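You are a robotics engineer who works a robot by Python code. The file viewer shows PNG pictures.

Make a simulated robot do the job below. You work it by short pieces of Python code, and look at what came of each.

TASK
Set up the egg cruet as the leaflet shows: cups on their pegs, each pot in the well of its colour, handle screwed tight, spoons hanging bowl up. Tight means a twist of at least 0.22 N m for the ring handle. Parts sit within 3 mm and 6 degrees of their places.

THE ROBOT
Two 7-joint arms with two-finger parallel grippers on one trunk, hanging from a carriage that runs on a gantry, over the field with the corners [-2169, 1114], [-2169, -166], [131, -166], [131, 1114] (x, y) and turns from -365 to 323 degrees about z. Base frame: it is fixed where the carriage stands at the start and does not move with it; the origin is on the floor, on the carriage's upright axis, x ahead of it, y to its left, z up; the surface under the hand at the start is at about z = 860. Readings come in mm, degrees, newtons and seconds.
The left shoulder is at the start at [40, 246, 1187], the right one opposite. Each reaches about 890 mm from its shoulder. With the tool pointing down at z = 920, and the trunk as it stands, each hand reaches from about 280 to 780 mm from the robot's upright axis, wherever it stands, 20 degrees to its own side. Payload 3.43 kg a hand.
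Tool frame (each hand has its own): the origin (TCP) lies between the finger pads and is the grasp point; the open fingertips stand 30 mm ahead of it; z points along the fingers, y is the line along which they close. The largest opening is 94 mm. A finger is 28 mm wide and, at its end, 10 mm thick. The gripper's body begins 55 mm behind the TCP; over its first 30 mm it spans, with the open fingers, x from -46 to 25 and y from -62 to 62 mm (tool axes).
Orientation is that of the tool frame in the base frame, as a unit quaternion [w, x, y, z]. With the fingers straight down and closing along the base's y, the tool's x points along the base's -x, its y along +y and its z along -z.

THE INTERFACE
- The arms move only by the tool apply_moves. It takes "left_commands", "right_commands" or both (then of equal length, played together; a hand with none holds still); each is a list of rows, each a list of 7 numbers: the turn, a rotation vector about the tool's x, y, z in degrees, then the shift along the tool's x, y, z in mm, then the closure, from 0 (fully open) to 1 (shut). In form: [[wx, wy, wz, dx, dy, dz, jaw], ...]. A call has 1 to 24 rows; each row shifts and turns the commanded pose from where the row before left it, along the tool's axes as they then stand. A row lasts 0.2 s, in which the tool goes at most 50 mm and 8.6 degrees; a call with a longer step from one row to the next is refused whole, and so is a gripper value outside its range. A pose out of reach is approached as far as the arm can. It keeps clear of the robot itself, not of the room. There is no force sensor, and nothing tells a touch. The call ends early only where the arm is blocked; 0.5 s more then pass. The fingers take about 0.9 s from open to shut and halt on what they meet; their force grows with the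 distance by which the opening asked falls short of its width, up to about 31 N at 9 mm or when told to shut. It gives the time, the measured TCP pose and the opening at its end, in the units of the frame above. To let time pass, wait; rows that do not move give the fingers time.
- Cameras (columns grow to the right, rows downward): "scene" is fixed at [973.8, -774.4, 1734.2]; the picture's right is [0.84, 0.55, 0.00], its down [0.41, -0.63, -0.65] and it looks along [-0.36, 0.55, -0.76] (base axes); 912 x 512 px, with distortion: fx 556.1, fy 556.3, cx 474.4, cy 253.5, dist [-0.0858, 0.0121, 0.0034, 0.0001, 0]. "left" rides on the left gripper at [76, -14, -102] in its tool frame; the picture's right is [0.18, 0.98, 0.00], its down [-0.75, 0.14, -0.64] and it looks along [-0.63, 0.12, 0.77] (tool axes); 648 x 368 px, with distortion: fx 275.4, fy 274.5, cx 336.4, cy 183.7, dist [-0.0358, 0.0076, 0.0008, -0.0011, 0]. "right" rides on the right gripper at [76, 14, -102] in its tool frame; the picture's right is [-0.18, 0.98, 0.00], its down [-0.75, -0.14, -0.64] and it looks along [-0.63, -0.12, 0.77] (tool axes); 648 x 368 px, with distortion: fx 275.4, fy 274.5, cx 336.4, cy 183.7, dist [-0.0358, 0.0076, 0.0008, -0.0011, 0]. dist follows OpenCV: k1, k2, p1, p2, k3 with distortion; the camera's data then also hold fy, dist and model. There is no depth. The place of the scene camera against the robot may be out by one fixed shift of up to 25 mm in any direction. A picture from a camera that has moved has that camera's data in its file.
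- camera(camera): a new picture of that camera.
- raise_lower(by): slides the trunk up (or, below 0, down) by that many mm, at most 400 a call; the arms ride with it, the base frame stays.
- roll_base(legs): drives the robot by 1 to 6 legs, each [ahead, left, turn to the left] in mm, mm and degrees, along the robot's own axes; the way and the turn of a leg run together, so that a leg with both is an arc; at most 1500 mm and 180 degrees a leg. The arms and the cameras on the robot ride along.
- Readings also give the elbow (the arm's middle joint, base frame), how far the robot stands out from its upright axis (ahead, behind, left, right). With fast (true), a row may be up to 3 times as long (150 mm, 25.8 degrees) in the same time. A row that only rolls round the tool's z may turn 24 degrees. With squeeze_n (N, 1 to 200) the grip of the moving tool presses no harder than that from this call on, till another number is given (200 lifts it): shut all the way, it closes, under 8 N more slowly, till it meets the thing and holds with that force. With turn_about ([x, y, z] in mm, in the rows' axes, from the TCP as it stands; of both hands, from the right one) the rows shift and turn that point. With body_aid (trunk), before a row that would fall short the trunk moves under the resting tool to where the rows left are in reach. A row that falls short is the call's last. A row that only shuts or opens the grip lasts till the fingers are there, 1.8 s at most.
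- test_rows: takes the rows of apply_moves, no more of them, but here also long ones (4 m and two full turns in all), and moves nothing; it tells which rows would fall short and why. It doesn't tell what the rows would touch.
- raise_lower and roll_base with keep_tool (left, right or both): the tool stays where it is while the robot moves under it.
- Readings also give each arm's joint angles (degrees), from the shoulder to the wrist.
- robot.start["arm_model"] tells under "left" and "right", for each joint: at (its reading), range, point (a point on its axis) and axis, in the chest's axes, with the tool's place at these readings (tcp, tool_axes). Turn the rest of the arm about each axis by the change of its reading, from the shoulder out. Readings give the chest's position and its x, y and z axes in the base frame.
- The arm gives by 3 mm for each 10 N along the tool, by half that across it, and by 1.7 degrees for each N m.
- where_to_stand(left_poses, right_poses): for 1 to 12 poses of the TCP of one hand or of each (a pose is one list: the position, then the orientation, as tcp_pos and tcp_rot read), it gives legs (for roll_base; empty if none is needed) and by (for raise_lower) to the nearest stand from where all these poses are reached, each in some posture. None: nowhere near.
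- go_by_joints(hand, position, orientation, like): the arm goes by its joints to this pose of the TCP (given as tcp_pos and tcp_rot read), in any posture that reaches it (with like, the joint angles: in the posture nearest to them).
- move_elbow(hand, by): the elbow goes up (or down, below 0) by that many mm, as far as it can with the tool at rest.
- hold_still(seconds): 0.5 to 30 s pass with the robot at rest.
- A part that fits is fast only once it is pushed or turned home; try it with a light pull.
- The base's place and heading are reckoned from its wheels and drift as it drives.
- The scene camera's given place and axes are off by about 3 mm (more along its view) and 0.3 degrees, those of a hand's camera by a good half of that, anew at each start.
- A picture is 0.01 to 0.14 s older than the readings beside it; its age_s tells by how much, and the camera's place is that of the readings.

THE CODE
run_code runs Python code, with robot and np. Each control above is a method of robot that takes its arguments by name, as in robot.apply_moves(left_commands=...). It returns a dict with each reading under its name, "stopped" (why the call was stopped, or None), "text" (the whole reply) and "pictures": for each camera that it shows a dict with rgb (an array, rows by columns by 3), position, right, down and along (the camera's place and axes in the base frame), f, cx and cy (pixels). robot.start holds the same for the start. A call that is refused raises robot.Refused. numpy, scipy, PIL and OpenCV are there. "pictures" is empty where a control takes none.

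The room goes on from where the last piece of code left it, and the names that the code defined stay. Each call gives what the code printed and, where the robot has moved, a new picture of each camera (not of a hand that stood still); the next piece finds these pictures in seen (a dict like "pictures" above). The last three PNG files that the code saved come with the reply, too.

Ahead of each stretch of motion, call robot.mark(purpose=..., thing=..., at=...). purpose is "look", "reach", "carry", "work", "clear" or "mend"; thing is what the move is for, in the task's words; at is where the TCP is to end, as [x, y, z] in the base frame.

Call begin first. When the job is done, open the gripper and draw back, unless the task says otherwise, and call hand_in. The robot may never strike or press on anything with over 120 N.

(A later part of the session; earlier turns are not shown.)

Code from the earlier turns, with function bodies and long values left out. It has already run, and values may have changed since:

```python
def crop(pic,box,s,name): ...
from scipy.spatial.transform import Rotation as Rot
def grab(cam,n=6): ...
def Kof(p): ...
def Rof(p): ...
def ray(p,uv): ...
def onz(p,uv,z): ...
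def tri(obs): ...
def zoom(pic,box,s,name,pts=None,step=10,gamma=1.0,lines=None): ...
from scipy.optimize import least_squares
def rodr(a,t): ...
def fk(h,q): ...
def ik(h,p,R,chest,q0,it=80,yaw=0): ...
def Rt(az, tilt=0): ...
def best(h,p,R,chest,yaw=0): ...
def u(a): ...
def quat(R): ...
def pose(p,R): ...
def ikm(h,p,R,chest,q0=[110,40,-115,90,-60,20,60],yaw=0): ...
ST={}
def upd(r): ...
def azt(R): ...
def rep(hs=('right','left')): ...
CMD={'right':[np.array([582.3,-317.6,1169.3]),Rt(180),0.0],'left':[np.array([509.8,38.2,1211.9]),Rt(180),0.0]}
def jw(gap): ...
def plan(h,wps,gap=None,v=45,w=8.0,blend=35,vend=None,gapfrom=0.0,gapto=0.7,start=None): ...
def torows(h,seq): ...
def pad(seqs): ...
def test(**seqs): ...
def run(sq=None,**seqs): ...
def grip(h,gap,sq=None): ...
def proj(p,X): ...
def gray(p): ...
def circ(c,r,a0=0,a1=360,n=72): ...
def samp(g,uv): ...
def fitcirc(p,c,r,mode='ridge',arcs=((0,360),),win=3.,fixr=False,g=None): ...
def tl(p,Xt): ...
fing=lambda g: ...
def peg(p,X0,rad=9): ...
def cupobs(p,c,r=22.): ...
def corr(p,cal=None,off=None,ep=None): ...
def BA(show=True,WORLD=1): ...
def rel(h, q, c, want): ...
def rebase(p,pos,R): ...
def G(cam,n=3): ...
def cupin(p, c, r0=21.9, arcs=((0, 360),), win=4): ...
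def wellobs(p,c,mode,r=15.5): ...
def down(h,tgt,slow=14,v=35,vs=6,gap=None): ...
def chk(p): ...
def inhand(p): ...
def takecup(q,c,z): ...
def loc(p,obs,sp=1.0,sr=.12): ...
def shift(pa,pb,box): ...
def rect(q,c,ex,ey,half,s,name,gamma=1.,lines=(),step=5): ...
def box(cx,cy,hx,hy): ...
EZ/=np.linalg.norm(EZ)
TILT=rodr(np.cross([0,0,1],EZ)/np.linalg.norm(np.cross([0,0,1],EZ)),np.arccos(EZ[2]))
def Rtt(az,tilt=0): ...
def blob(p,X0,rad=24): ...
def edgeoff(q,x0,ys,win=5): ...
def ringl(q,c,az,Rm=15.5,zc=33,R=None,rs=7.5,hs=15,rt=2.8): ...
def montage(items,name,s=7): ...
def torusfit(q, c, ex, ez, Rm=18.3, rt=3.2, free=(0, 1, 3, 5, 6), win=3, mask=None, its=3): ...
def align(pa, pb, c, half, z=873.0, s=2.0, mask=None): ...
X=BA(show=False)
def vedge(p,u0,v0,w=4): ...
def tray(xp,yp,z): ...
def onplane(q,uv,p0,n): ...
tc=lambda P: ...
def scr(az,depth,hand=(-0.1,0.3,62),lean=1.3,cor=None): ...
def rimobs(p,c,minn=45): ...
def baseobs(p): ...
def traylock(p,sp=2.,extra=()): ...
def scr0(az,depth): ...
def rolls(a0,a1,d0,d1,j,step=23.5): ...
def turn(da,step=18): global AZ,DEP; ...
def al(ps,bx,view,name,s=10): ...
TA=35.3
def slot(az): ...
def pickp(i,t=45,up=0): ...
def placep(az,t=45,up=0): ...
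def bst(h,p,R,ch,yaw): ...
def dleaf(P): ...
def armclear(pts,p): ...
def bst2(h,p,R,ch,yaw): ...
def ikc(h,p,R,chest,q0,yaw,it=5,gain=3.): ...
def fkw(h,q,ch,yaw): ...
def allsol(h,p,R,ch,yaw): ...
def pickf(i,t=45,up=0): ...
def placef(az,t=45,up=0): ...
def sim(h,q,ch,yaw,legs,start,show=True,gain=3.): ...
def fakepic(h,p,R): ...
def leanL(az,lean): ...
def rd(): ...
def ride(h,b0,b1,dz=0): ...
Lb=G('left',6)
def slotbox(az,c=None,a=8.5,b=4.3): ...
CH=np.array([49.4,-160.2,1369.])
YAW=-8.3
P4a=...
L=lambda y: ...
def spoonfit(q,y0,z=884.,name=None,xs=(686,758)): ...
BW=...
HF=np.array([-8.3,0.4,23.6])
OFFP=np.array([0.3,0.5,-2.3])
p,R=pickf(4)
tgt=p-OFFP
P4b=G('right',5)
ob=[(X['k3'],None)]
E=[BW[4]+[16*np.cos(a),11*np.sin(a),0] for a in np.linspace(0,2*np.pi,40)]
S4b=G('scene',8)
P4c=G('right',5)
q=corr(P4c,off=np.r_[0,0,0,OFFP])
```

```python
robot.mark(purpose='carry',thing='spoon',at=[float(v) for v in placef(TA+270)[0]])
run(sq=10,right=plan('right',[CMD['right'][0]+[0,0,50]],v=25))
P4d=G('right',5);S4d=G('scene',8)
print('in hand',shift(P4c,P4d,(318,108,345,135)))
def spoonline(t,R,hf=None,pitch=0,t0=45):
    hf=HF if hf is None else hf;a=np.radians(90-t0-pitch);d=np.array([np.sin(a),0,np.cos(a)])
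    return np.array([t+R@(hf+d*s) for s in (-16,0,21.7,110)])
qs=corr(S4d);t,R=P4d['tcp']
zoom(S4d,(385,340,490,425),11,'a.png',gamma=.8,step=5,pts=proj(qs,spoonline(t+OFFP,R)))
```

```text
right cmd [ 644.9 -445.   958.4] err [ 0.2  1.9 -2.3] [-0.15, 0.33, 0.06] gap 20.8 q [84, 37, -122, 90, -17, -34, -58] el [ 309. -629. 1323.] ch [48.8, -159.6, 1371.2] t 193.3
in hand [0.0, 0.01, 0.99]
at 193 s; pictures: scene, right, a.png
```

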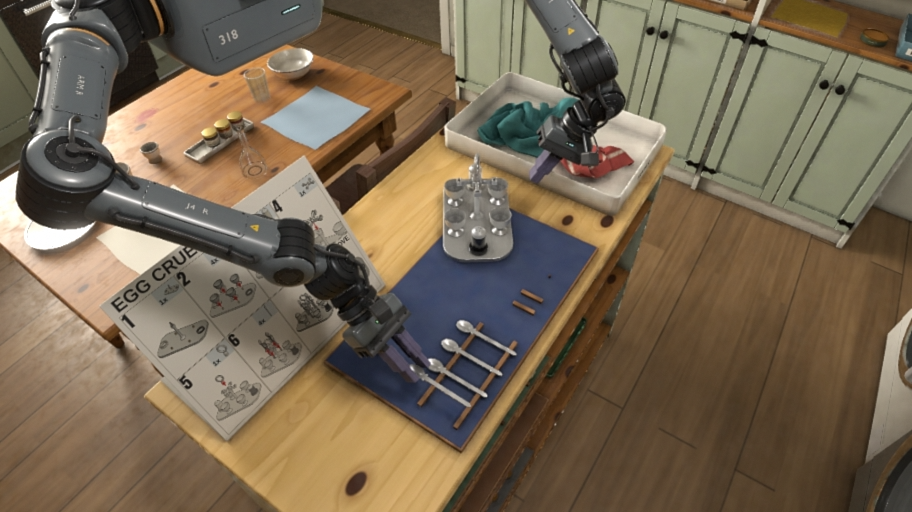

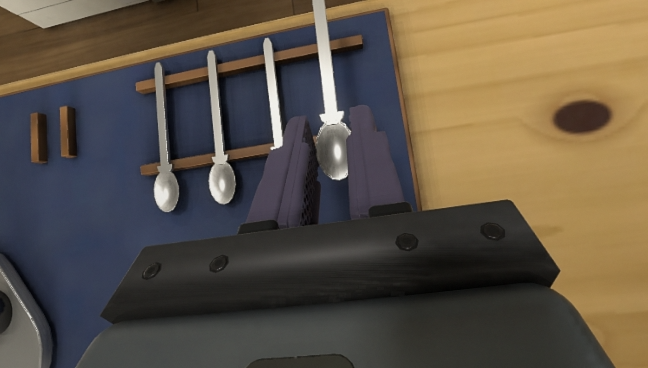

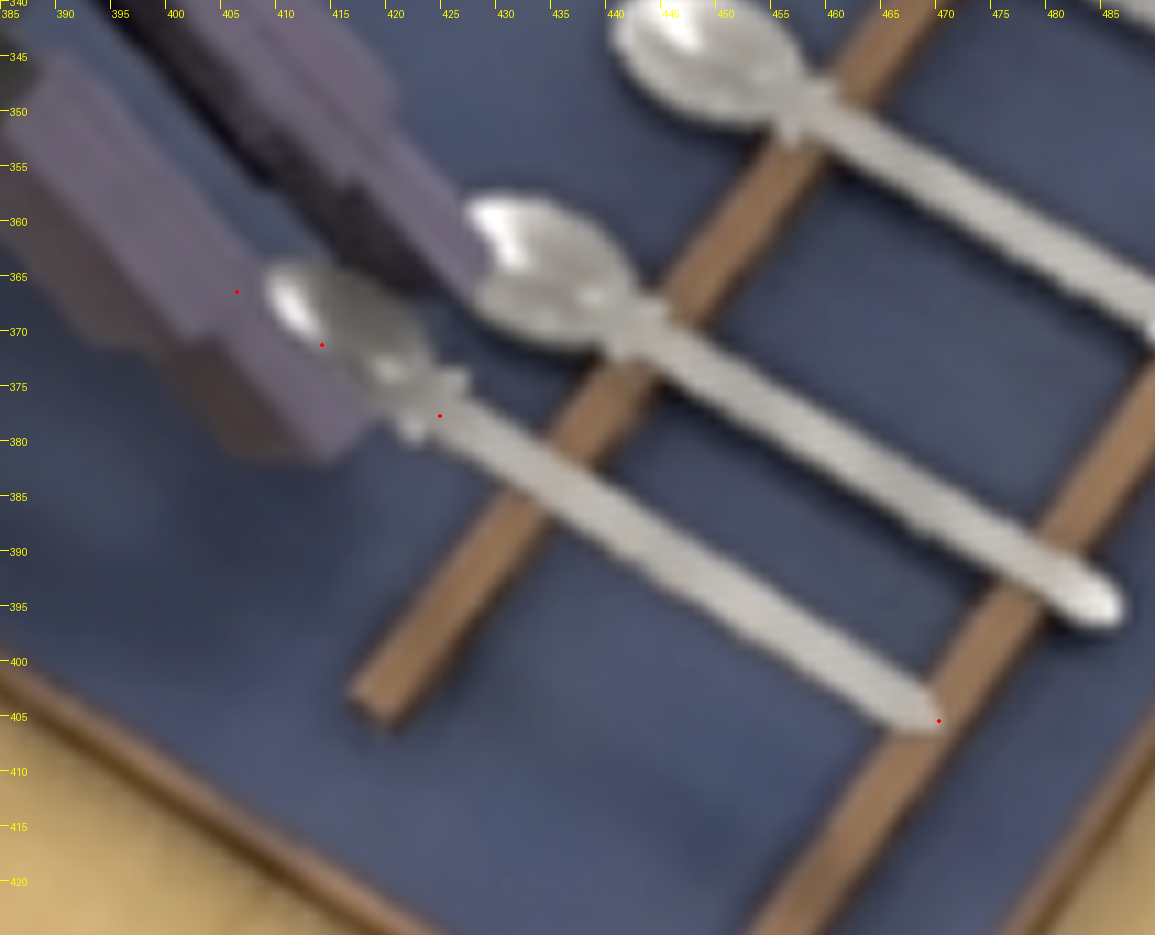

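```python
def placef(az,t=45,up=0):
    R=Rtt(az,-(90-t));return slot(az)+EZ*(21.6+up)-R@HF,R
def slerp(Ra,Rb,f): return (Rot.from_matrix(Ra)*Rot.from_rotvec(f*Rot.from_matrix(Ra.T@Rb).as_rotvec())).as_matrix()
def tips(rows):
    for p,R,j in rows:
        t=spoonline(p,R)[3];c=p+R@[76,0,-102];print('   tcp',np.round(p),'tip',np.round(t),'cam',np.round(c))
pe,Re=placef(TA+270,up=96.5);p0,R0,_=CMD['right']
wps=[(np.array([635,-370,1060.]),slerp(R0,Re,.3)),(pe+[18,-45,22],slerp(R0,Re,.92)),(pe,Re)]
rows=plan('right',wps,vend=.25);tips(rows)
sim('right',np.array(ST['r']['right_joint angles']),CH,YAW,[('305',wps)],CMD['right'],gain=2)
r=test(right=rows)
```

```text
tcp [ 644. -436.  970.] tip [ 763. -439.  942.] cam [ 632. -439. 1097.]
   tcp [ 641. -418.  995.] tip [ 757. -425.  954.] cam [ 642. -427. 1122.]
   tcp [ 639. -398. 1022.] tip [ 748. -409.  968.] cam [ 653. -415. 1147.]
   tcp [ 636. -377. 1047.] tip [ 737. -391.  980.] cam [ 662. -403. 1169.]
   tcp [ 630. -352. 1065.] tip [ 723. -368.  986.] cam [ 668. -387. 1181.]
   tcp [ 622. -323. 1076.] tip [ 704. -339.  986.] cam [ 671. -367. 1185.]
   tcp [ 614. -294. 1086.] tip [ 685. -309.  987.] cam [ 671. -347. 1187.]
   tcp [ 605. -264. 1097.] tip [ 664. -277.  989.] cam [ 670. -326. 1187.]
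   tcp [ 597. -235. 1107.] tip [ 642. -244.  993.] cam [ 668. -306. 1185.]
   tcp [ 589. -205. 1117.] tip [ 621. -210.  999.] cam [ 663. -285. 1183.]
   tcp [ 580. -176. 1127.] tip [ 599. -175. 1006.] cam [ 656. -263. 1180.]
   tcp [ 572. -146. 1134.] tip [ 577. -139. 1012.] cam [ 647. -241. 1173.]
   tcp [ 562. -120. 1131.] tip [ 558. -108. 1009.] cam [ 637. -219. 1160.]
   tcp [ 555. -102. 1123.] tip [ 546.  -87. 1001.] cam [ 628. -203. 1146.]
   tcp [ 552.  -93. 1119.] tip [540. -77. 997.] cam [ 624. -196. 1139.]
  305: n15 margin 3 err 0.0 leaf 150 q [88, -8, -95, 44, -77, 45, 12] el [ 392. -380. 1354.] wr [ 628. -201. 1255.]
TEST 15 rows: every row is in reach
at 193 s; pictures: scene
```

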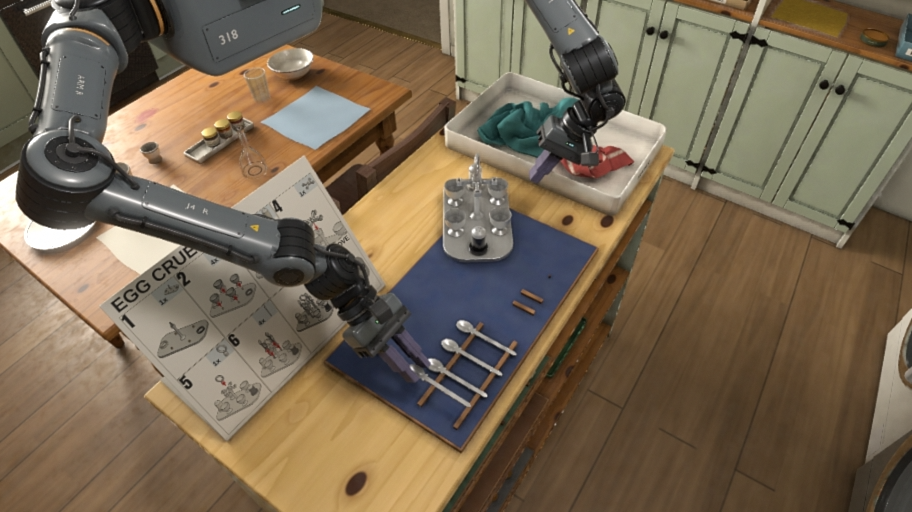

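```python
Lb2=G('left',6)
run(right=rows)
H1=G('left',6);H1s=G('scene',8);H1r=G('right',5)
print('in hand',shift(P4c,H1r,(318,108,345,135)),'left cam moved',shift(Lb,H1,(455,60,480,100)))
t,R=H1r['tcp'];SL=spoonline(t,R)
q=corr(H1);zoom(H1,(450,45,640,190),7,'a.png',pts=proj(q,SL),lines=[proj(q,slotbox(TA+270))])
q=corr(H1s);zoom(H1s,(455,140,505,205),15,'b.png',pts=proj(q,SL),lines=[proj(q,slotbox(TA+270))],step=5)
```

```text
right cmd [ 551.8  -93.2 1118.5] err [ 0.1  0.2 -1.8] [0.19, 0.11, 0.02] gap 20.8 q [90, -6, -101, 49, -68, 50, 19] el [ 393. -389. 1365.] ch [49.2, -159.7, 1372.8] t 196.9
Traceback (most recent call last):
  File "code110", line 4, in <module>
    print('in hand',shift(P4c,H1r,(318,108,345,135)),'left cam moved',shift(Lb,H1,(455,60,480,100)))
                    ~~~~~^^^^^^^^^^^^^^^^^^^^^^^^^^^
  File "code35", line 5, in shift
    cc,W=cv2.findTransformECC(a[y0:y1,x0:x1].copy(),b,W,cv2.MOTION_TRANSLATION,(3,100,1e-6),None,1);return np.round([W[0,2]-x0,W[1,2]-y0,cc],2).tolist()
         ~~~~~~~~~~~~~~~~~~~~^^^^^^^^^^^^^^^^^^^^^^^^^^^^^^^^^^^^^^^^^^^^^^^^^^^^^^^^^^^^^^^^^^^^^^
cv2.error: OpenCV(4.12.0) /io/opencv/modules/video/src/ecc.cpp:589: error: (-7:Iterations do not converge) The algorithm stopped before its convergence. The correlation is going to be minimized. Images may be uncorrelated or non-overlapped in function 'findTransformECC'
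at 197 s; pictures: scene, right
```

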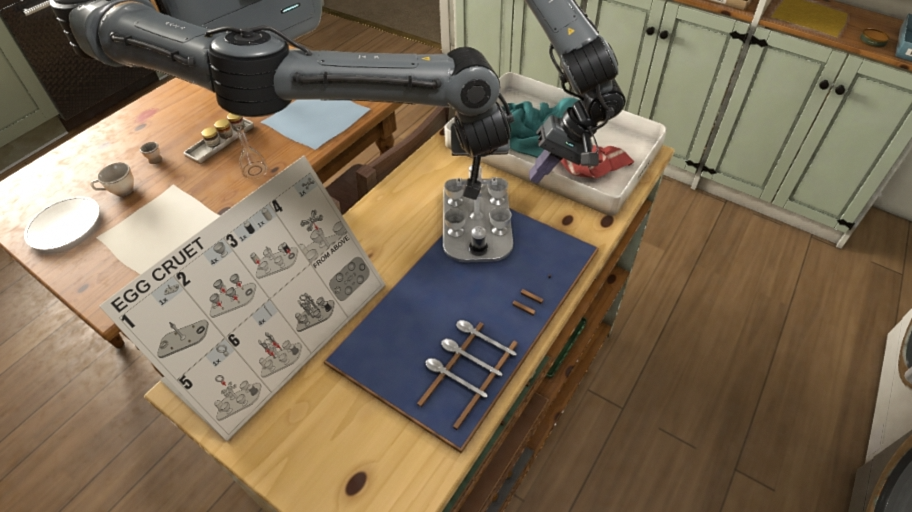

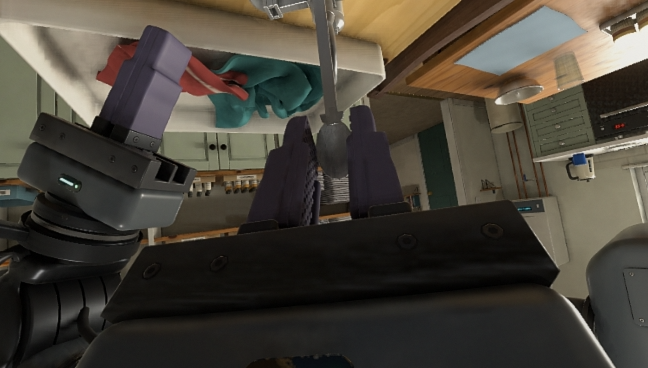

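```python
print('left cam moved',shift(Lb,H1,(415,110,445,140)))
t,R=H1r['tcp'];SL=spoonline(t,R)
q=corr(H1);zoom(H1,(450,45,648,190),6,'a.png',pts=proj(q,SL),lines=[proj(q,slotbox(TA+270))])
zoom(H1,(460,58,520,108),18,'b.png',pts=proj(q,SL),step=5)
q=corr(H1r);zoom(H1r,(240,0,390,190),6,'c.png',pts=proj(q,SL),lines=[proj(q,slotbox(TA+90*k)) for k in range(4)],gamma=.75)
```

```text
left cam moved [-0.19, 0.11, 0.99]
at 197 s; pictures: a.png, b.png, c.png
```

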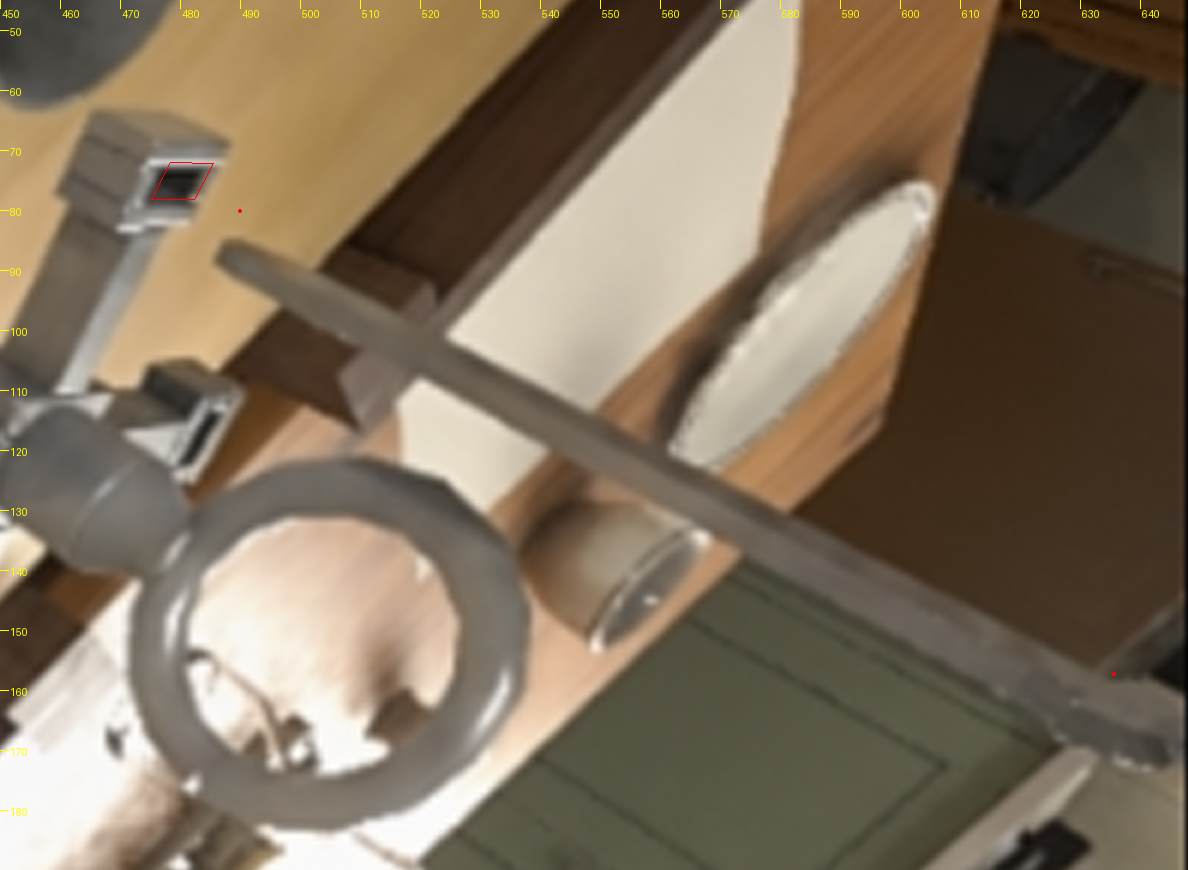

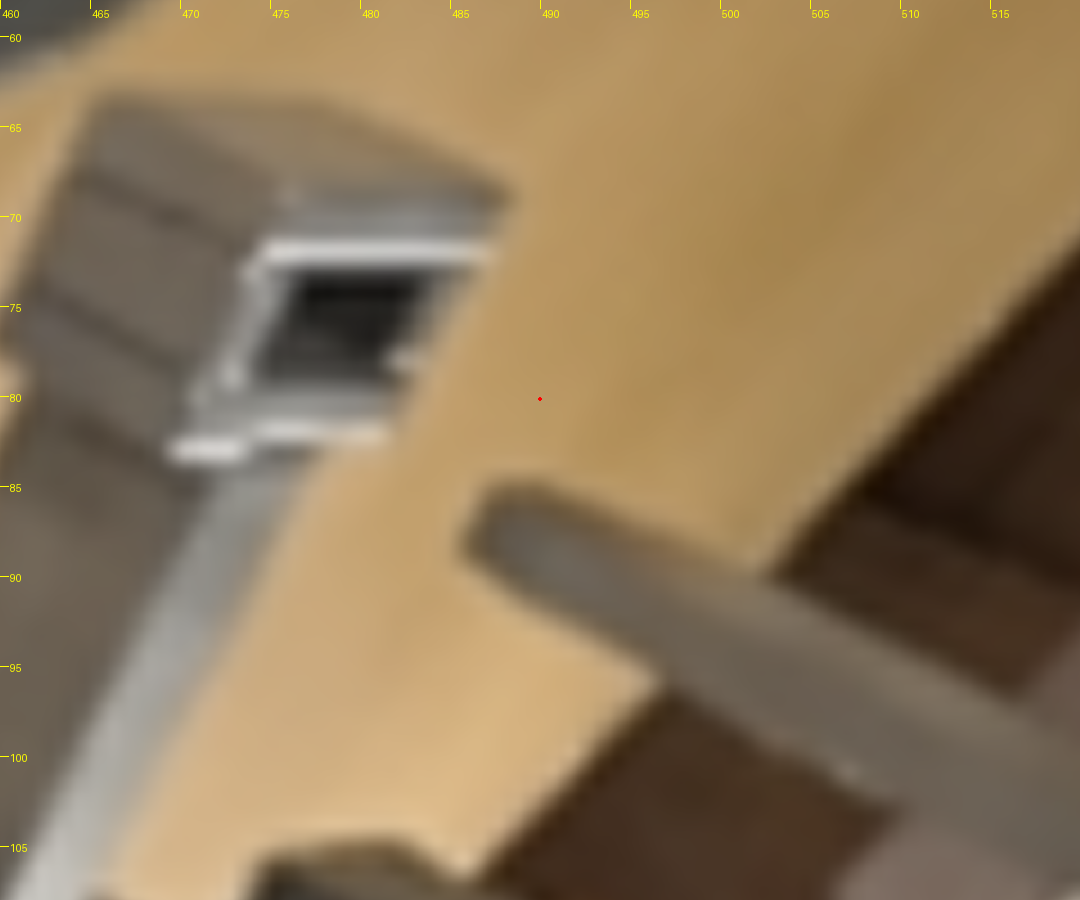

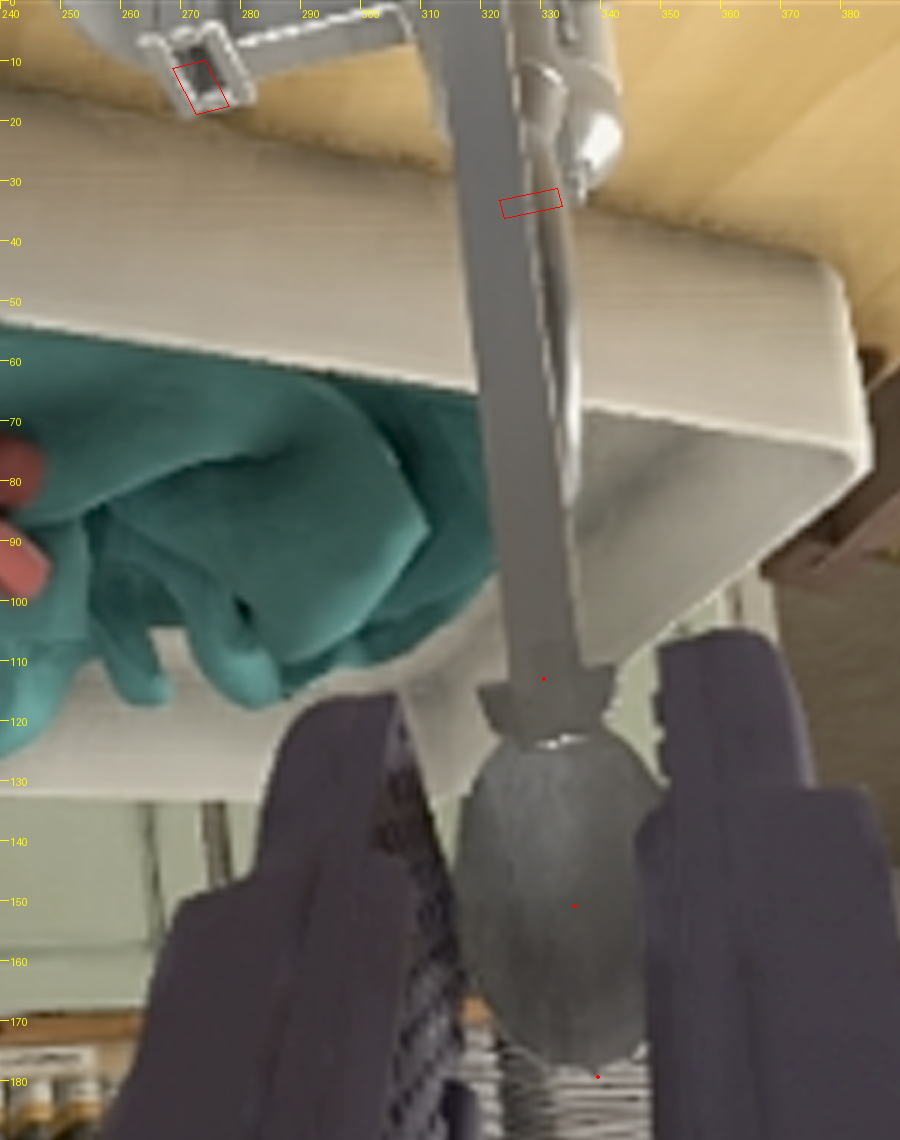

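```python
from scipy.ndimage import map_coordinates
def diffline(pa,pb,a,b,half=9,n=14,thr=14,name=None):
    # centre line of what is new in pb, between pixels a and b
    A=pa['rgb'].astype(float);B=pb['rgb'].astype(float);D=np.abs(A-B).max(2)
    a=np.array(a,float);b=np.array(b,float);d=(b-a)/np.linalg.norm(b-a);nn=np.array([-d[1],d[0]]);s=np.arange(-half,half+.01,.1);out=[]
    for f in np.linspace(0,1,n):
        c=a+(b-a)*f;P=c+s[:,None]*nn;v=map_coordinates(D,[P[:,1],P[:,0]],order=1)
        if v.max()<2*thr: continue
        k=np.where(v>thr)[0];i0,i1=k[0],k[-1]
        if i0<3 or i1>len(s)-4: continue
        l0=v[i0:i0+22].max()/2;l1=v[max(0,i1-22):i1+1].max()/2
        e0=s[np.argmax(v>l0)];e1=s[len(s)-1-np.argmax(v[::-1]>l1)]
        out.append(np.r_[c+nn*(e0+e1)/2,e1-e0])
    return np.array(out)
dl=diffline(Lb2,H1,(496,91),(612,153));print(np.round(dl,1))
def rowline(p,rows,c0,slope,half=12):
    g=p['rgb'].astype(float).mean(2);out=[]
    for r in rows:
        c=c0+slope*r;s=np.arange(c-half,c+half,.1);v=map_coordinates(g,[np.full_like(s,r),s],order=3);d=np.abs(np.gradient(v));m=len(s)//2
        out.append(((s[np.argmax(d[:m])]+s[m+np.argmax(d[m:])])/2,r,s[m+np.argmax(d[m:])]-s[np.argmax(d[:m])]))
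    return np.array(out)
rl=rowline(P4d,range(4,110,15),318,.11);print(np.round(rl,1))
print(np.round(rowline(H1r,range(4,110,15),318,.11,half=9),1))
print(np.round(proj(corr(H1r),SL),1))
```

```text
[[496.   91.    7.2]
 [504.8  96.    8.4]
 [515.   98.4   3.4]
 [523.5 103.9  10. ]
 [531.9 109.8   7.7]
 [540.8 114.6   8.2]
 [549.7 119.3   8.6]
 [558.7 124.    8.3]
 [576.5 133.6   9.2]
 [585.5 138.1   9.7]
 [594.3 143.1  10.4]
 [603.3 147.8  10.5]
 [612.2 152.6  10.9]]
[[318.1   4.   12.7]
 [319.9  19.   11.1]
 [321.7  34.   12. ]
 [323.6  49.   12. ]
 [325.4  64.   12. ]
 [327.2  79.   12.1]
 [328.8  94.   12.5]
 [330.5 109.   12.1]]
[[317.6   4.   15.6]
 [321.6  19.   14.3]
 [322.6  34.   12.5]
 [324.1  49.   13. ]
 [326.   64.   13.1]
 [327.3  79.   12.4]
 [327.2  94.   15. ]
 [330.5 109.   12.1]]
[[339.7 179.5]
 [335.8 151. ]
 [330.6 113.2]
 [311.2 -26.6]]
at 197 s; pictures: none, as the robot has not moved
```

```python
def spoon3(t,R,hp,t0=45,hf=None):
    # hp: dx,dy,dz in the tool, pitch, yaw (deg)
    a=np.radians(90-t0-hp[3]);d=np.array([np.sin(a),np.radians(hp[4]),np.cos(a)]);d/=np.linalg.norm(d);b=(HF if hf is None else hf)+hp[:3]
    return lambda s:t+(b+np.atleast_1d(s)[:,None]*d)@R.T
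def linres(q,f,pts,s0=25,s1=108):
    C=proj(q,f(np.linspace(s0-30,s1+30,60)));out=[]
    for p in pts:
        i=np.argmin(np.linalg.norm(C[:-1]-p[:2],axis=1));d=C[i+1]-C[i];d/=np.linalg.norm(d);out.append(d[0]*(p[1]-C[i,1])-d[1]*(p[0]-C[i,0]))
    return np.array(out)
def hangfit(own,az,views,t0=45,hf=None,sp=3.,sr=.4,hs=(.7,.4,.7,.7,.5),verbose=True):
    # views: list of (pic, dict(slots={az:uv}, tip=uv, sh=uv, line=pts)); own is the holding hand's picture
    others=[p for p,_ in views if p is not own]
    def un(x):
        qo=corr(own,off=x[:6]);f=spoon3(*qo['tcp'],x[6:11],t0,hf);qs={id(own):qo}
        for k,p in enumerate(others):
            o=x[11+6*k:17+6*k]
            if p['cam']=='scene':
                q=corr(p);D=Rot.from_rotvec(np.radians(o[:3])*.3).as_matrix();q['position']=q['position']+o[3:]
                for n in ('right','down','along'): q[n]=D@q[n]
                qs[id(p)]=q
            else: qs[id(p)]=corr(p,off=o)
        return f,qs
    def res(x):
        f,qs=un(x);r=[x[:3]/sr,x[3:6]/sp,x[6:11]/np.array(hs)]+[np.r_[x[11+6*k:14+6*k]/.4,x[14+6*k:17+6*k]/2.5] for k in range(len(others))]
        for p,o in views:
            q=qs[id(p)];sg=o.get('sg',.35)
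            for a,uv in o.get('slots',{}).items(): r.append((proj(q,slot(a))[0]-uv)/sg)
            for P,uv in o.get('pts',[]): r.append((proj(q,P)[0]-uv)/sg)
            if 'tip' in o: r.append((proj(q,f(109.7))[0]-o['tip'])/sg)
            if 'sh' in o: r.append((proj(q,f(21.6))[0]-o['sh'])/sg)
            if 'line' in o: r.append(linres(q,f,o['line'])/sg/max(1,np.sqrt(len(o['line'])/3)))
        return np.concatenate(r)
    s=least_squares(res,np.zeros(11+6*len(others)),loss='soft_l1',f_scale=2);f,qs=un(s.x)
    B=np.c_[TILT@u(az),TILT@u(az+90),EZ];tip=(f(110.)[0]-slot(az))@B;sh=(f(21.6)[0]-slot(az))@B
    Cv=np.linalg.inv(s.jac.T@s.jac);J=np.array([((un(s.x+1e-3*e)[0](110.)[0]-slot(az))@B-tip)/1e-3 for e in np.eye(len(s.x))]).T
    if verbose:
        print('own off',np.round(s.x[:6],2).tolist(),'in hand',np.round(s.x[6:11],2).tolist(),'others',np.round(s.x[11:],2).tolist());print('res',np.round(s.fun[11+6*len(others):],1).tolist())
        print('tip r,t,z',np.round(tip,2).tolist(),'sd',np.round(np.sqrt(np.diag(J@Cv@J.T)),2).tolist(),'shoulder',np.round(sh,2).tolist())
    return tip,sh,B,s.x
LS={TA+270:(479,75.9),TA:(423.5,125.5),TA+180:(483.4,117.7),TA+90:(436.2,159.1)}
good=dl[[0,1,4,5,6,7,8,9,10,11,12]]
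tip,sh,B,xx=hangfit(H1r,TA+270,[(H1,dict(slots=LS,tip=(486.9,87.0),line=good)),(H1r,dict(slots={TA:(273.5,12.0)},sh=(331,112.8),line=rl))])
```

```text
own off [-0.0, 0.03, -0.09, -0.6, 2.13, 0.46] in hand [0.22, -0.03, 0.38, 0.99, 0.86] others [-0.11, -0.28, 0.06, -0.03, -0.4, 0.71]
res [1.1, -0.4, -0.6, 1.1, -1.1, 0.6, 0.6, -1.2, 0.2, -0.7, 0.5, -0.1, 0.4, 0.2, 0.2, 0.2, -0.1, 0.2, -0.2, -0.2, -0.3, -0.1, -0.2, 0.5, 0.3, 0.2, 0.2, 0.2, 0.2, 0.3, 0.2, -0.2, -0.3]
tip r,t,z [-4.12, -0.91, 8.21] sd [0.28, 0.41, 0.36] shoulder [-2.57, 0.47, 96.58]
at 197 s; pictures: none, as the robot has not moved
```

```python
def corrpose(h,az,tip,sh,B,ztip,krot=1.):
    p,R,_=CMD[h];d=B@(sh-tip);d/=np.linalg.norm(d);ax=np.cross(d,EZ);D=Rot.from_rotvec(ax*krot).as_matrix()
    T=slot(az)+B@tip
    return slot(az)+EZ*ztip+D@(p-T),D@R
pn,Rn_=corrpose('right',TA+270,tip,sh,B,2.5);print(pn-CMD['right'][0])
run(right=plan('right',[(pn,Rn_)],v=5,w=2))
H2=G('left',6);H2r=G('right',5)
zoom(H2,(460,58,520,108),18,'a.png',step=5)
zoom(H2r,(240,0,390,60),8,'b.png',gamma=.75)
```

```text
[ 0.4 -2.3 -5.2]
right cmd [ 552.2  -95.5 1113.3] err [-1.4  0.6 -2.2] [0.16, 0.08, -0.13] gap 20.8 q [89, -5, -100, 51, -68, 47, 19] el [ 393. -398. 1362.] ch [49.2, -159.7, 1372.8] t 197.9
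at 198 s; pictures: scene, right, a.png, b.png
```

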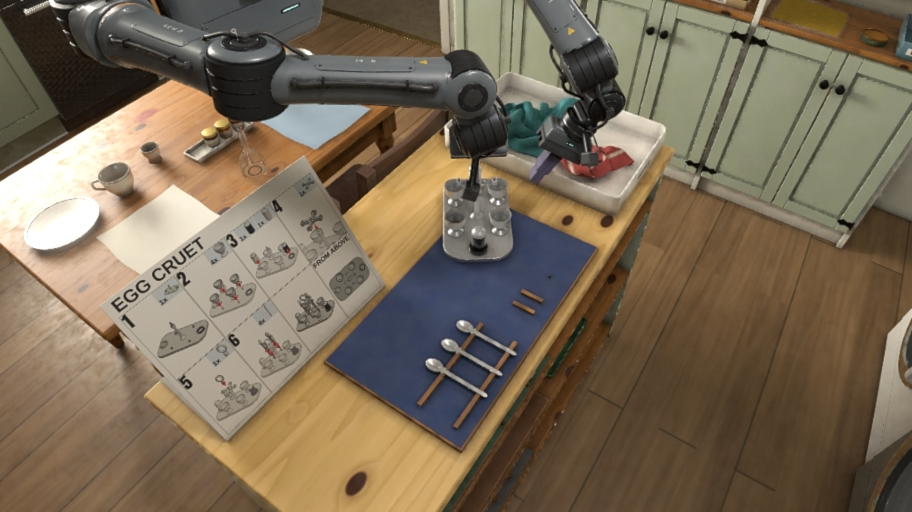

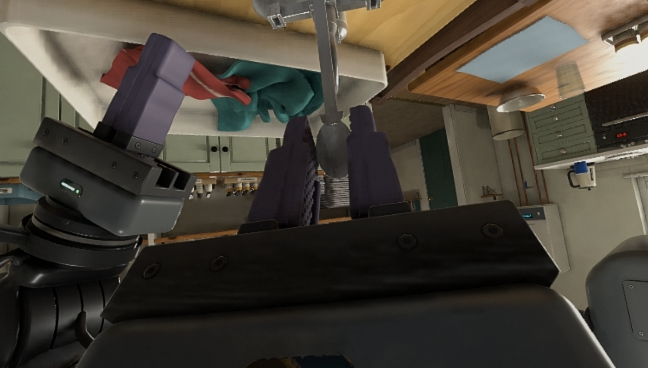

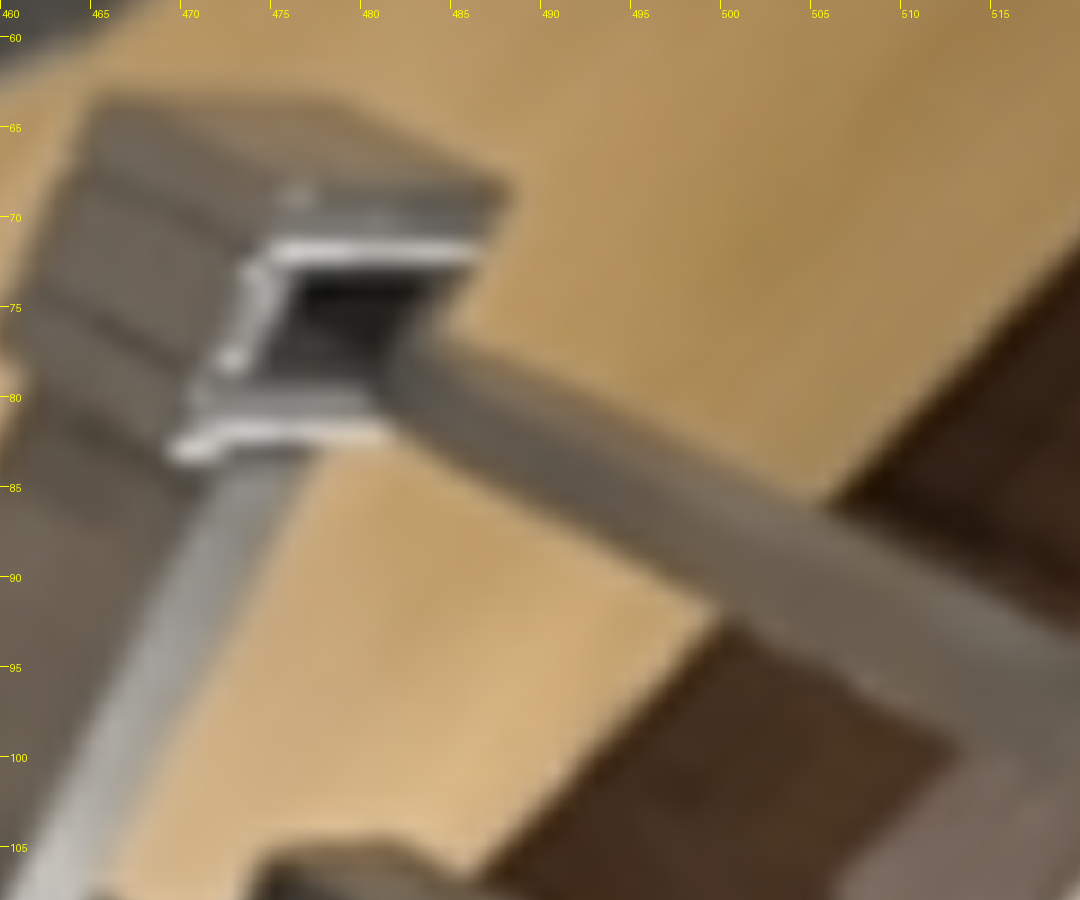

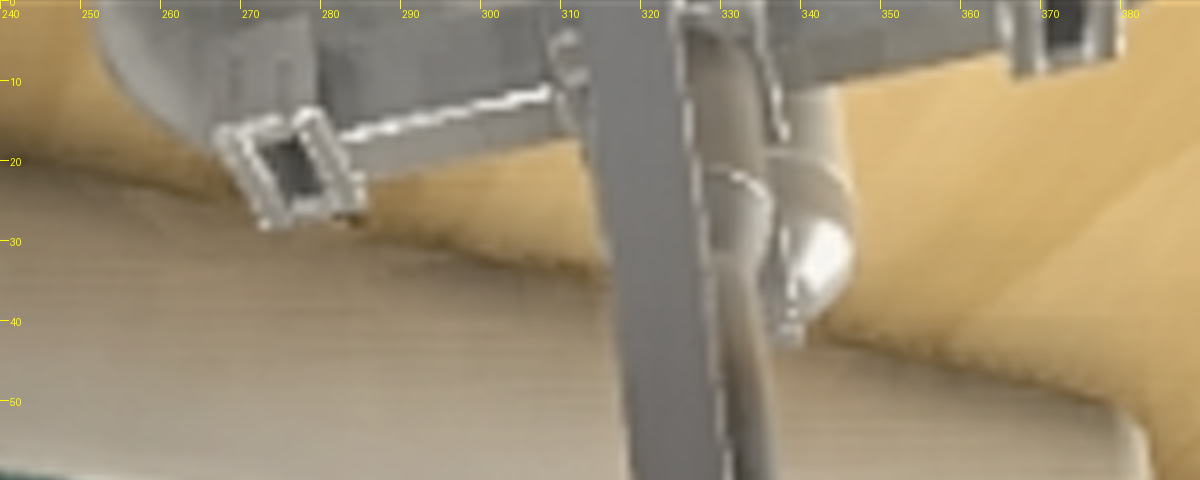

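```python
dl2=diffline(Lb2,H2,(492,83.5),(606,143));print(np.round(dl2,1).tolist())
g2=dl2[abs(dl2[:,2]-np.median(dl2[:,2]))<2.5]
tip,sh,B,xx=hangfit(H2r,TA+270,[(H2,dict(slots=LS,tip=(481.6,78.4),line=g2)),(H2r,dict(slots={TA:(276.3,20.9),TA+180:(372.6,1.5)},sh=(331,112.8),line=rl))])
```

```text
[[492.0, 83.5, 7.4], [500.8, 87.9, 7.7], [509.4, 92.8, 8.2], [527.1, 101.9, 7.7], [535.8, 106.5, 8.1], [544.6, 111.1, 8.0], [553.3, 115.7, 8.3], [562.2, 120.0, 7.5], [570.8, 124.9, 8.8], [579.6, 129.4, 8.8], [588.1, 134.5, 10.5], [596.9, 139.0, 10.2], [605.6, 143.7, 10.2]]
own off [0.32, 0.15, 0.07, -1.48, 2.57, 0.04] in hand [0.22, -0.0, 0.44, 0.58, 0.85] others [-0.23, -0.35, 0.06, -0.08, -0.34, 0.75]
res [0.7, -0.6, -0.7, 0.9, -1.2, 0.5, 0.7, -1.1, 0.5, -0.2, 0.1, 0.3, -0.2, 0.1, -0.0, 0.1, 0.1, 0.6, 0.2, 0.3, -0.4, -0.2, -0.2, -0.5, 0.3, 0.7, 0.1, 0.6, -0.2, 0.3, 0.3, 0.3, 0.3, 0.3, 0.3, -0.2, -0.3]
tip r,t,z [-0.83, -0.32, 2.2] sd [0.27, 0.4, 0.37] shoulder [-0.94, -0.49, 90.6]
at 198 s; pictures: none, as the robot has not moved
```

```python
pn,Rn_=corrpose('right',TA+270,tip,sh,B,0.5,krot=0);print(pn-CMD['right'][0])
run(right=[(pn,Rn_,1.0)])
H3=G('left',6);H3r=G('right',5)
zoom(H3,(460,58,520,108),18,'a.png',step=5)
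dl3=diffline(Lb2,H3,(492,82.5),(606,142));g3=dl3[abs(dl3[:,2]-np.median(dl3[:,2]))<2.5]
sa=shift(H2r,H3r,(264,12,288,30));print(sa)
tip,sh,B,xx=hangfit(H3r,TA+270,[(H3,dict(slots=LS,line=g3)),(H3r,dict(slots={TA:np.array((276.3,20.9))+sa[:2]},sh=(331,112.8),line=rl))])
```

```text
[ 0.8 -0.5 -1.7]
right cmd [ 553.   -96.  1111.6] err [ 0.  -0.1 -1.5] [0.16, 0.08, -0.13] gap 20.8 q [89, -5, -100, 50, -68, 48, 19] el [ 392. -396. 1360.] ch [49.3, -159.7, 1372.8] t 198.5
[1.47, 3.5, 0.88]
own off [0.19, 0.08, 0.01, -0.89, 1.78, 0.59] in hand [0.29, -0.01, 0.21, 0.65, 0.88] others [-0.19, -0.33, 0.07, -0.1, -0.33, 0.69]
res [0.9, -0.5, -0.6, 1.0, -1.2, 0.6, 0.7, -1.1, 0.1, -0.3, -0.3, 0.7, -0.2, -0.1, -0.1, -0.2, 0.1, 0.1, 0.0, 0.2, 0.0, 0.0, 0.0, 0.5, 0.1, 0.2, 0.2, 0.2, 0.2, 0.3, 0.2, -0.2, -0.3]
tip r,t,z [1.39, -0.05, 1.1] sd [0.34, 0.5, 0.9] shoulder [1.14, -0.14, 89.5]
at 199 s; pictures: scene, a.png
```

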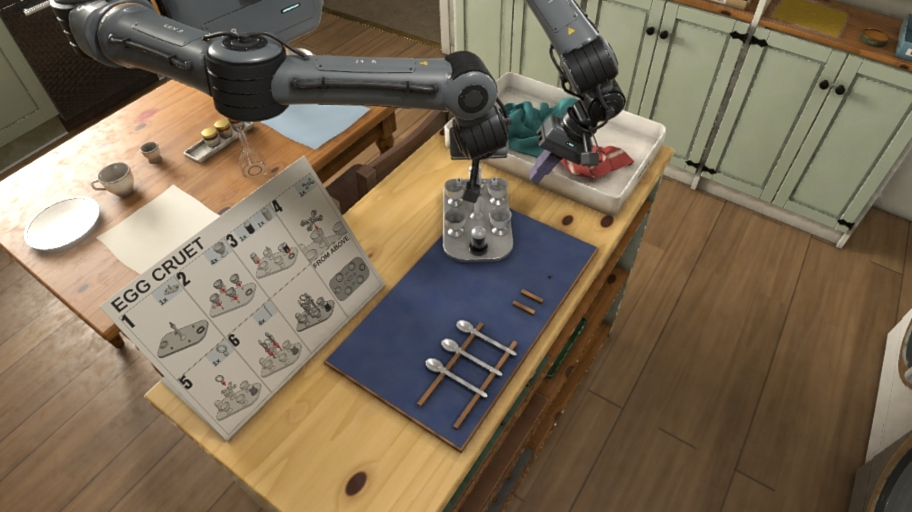

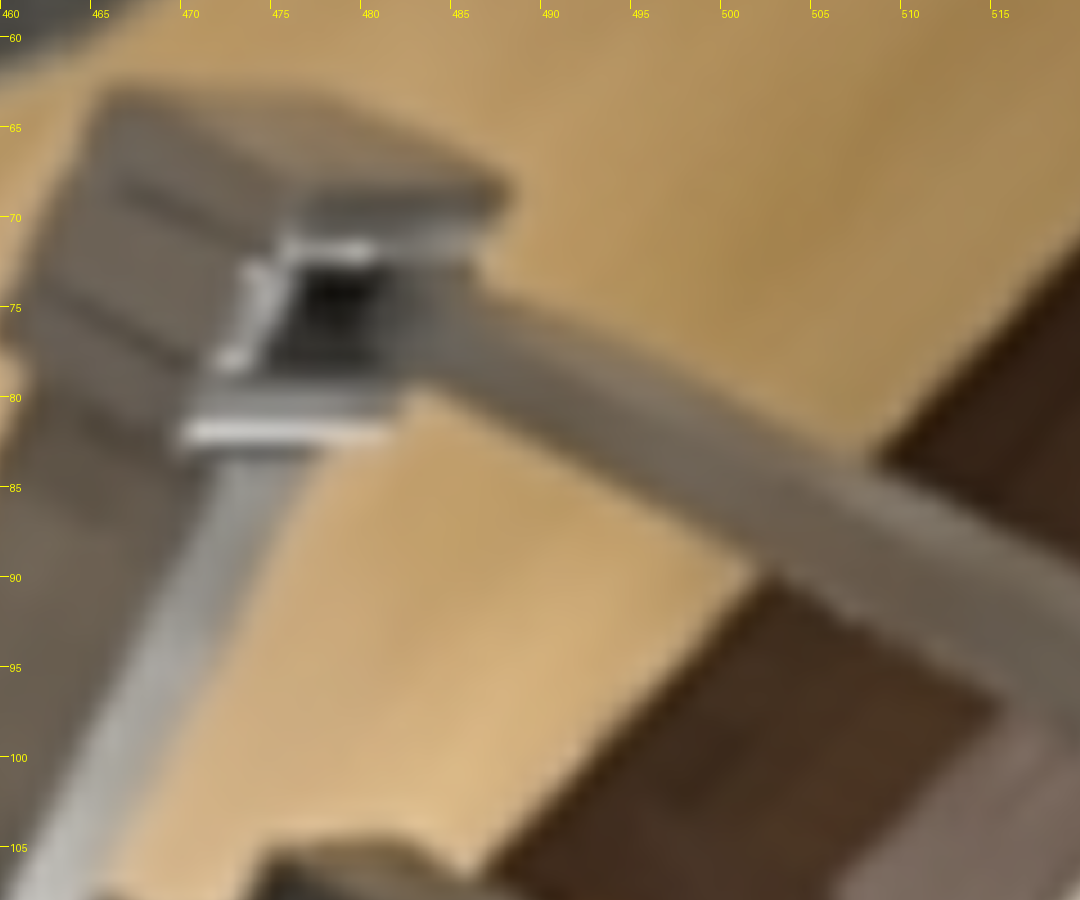

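```python
pn=CMD['right'][0]+B@np.array([-1.1,0,-1.5])
run(right=[(pn,Rn_,1.0)])
H4=G('left',6);H4r=G('right',5)
zoom(H4,(460,58,520,108),18,'a.png',step=5)
dl4=diffline(Lb2,H4,(492,82.5),(606,142));g4=dl4[abs(dl4[:,2]-np.median(dl4[:,2]))<2.5]
sa=shift(H2r,H4r,(264,12,288,30));print(sa)
tip,sh,B,xx=hangfit(H4r,TA+270,[(H4,dict(slots=LS,line=g4)),(H4r,dict(slots={TA:np.array((276.3,20.9))+sa[:2]},sh=(331,112.8),line=rl))])
```

```text
right cmd [ 552.4  -95.1 1110.1] err [ 0.4  1.  -1.6] [0.28, 0.14, 0.08] gap 20.8 q [89, -5, -100, 50, -67, 48, 19] el [ 394. -396. 1362.] ch [49.3, -159.7, 1372.8] t 199.1
[1.14, 4.23, 0.88]
own off [0.18, 0.07, 0.0, -1.03, 2.19, 0.38] in hand [0.27, -0.01, 0.23, 0.63, 0.88] others [-0.18, -0.32, 0.07, -0.09, -0.34, 0.7]
res [0.9, -0.5, -0.6, 1.0, -1.2, 0.6, 0.7, -1.1, -0.2, -0.0, -0.4, 0.1, -0.2, -0.1, 1.0, 0.3, 0.2, -0.7, 0.2, -0.2, 0.0, 0.0, 0.5, 0.1, 0.2, 0.2, 0.2, 0.2, 0.3, 0.2, -0.2, -0.3]
tip r,t,z [-0.11, 0.07, -0.61] sd [0.35, 0.49, 0.88] shoulder [-0.39, -0.01, 87.79]
at 199 s; pictures: scene, a.png
```

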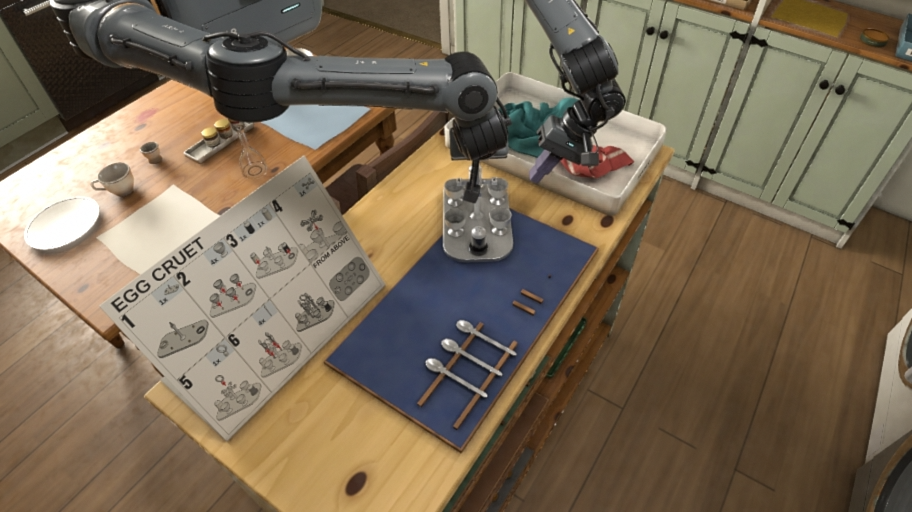

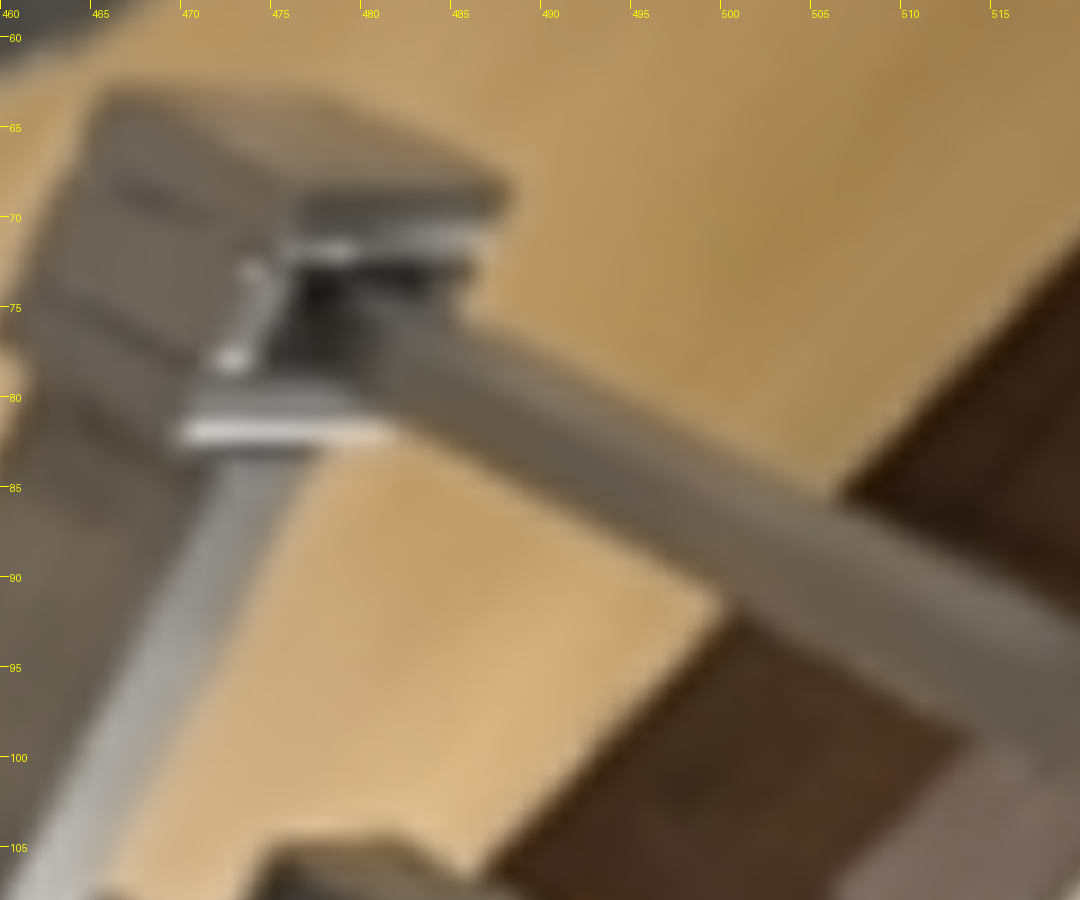

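```python
p0=CMD['right'][0].copy()
run(right=[(p0-EZ*d,Rn_,1.0) for d in (2,5,8.5,12)])
H5=G('left',6);H5r=G('right',5)
zoom(H5,(445,48,545,128),10,'a.png',step=5)
zoom(H5r,(240,0,390,190),5,'b.png',gamma=.75)
print('carrier',shift(H1,H5,(415,110,445,140)))
```

```text
right cmd [ 552.5  -95.2 1098.1] err [-0.5  1.  -1.5] [0.33, 0.23, 0.1] gap 20.8 q [88, -6, -101, 49, -67, 47, 18] el [ 393. -393. 1356.] ch [49.2, -159.6, 1372.8] t 200.2
carrier [0.26, -0.38, 0.99]
at 200 s; pictures: scene, right, a.png, b.png
```

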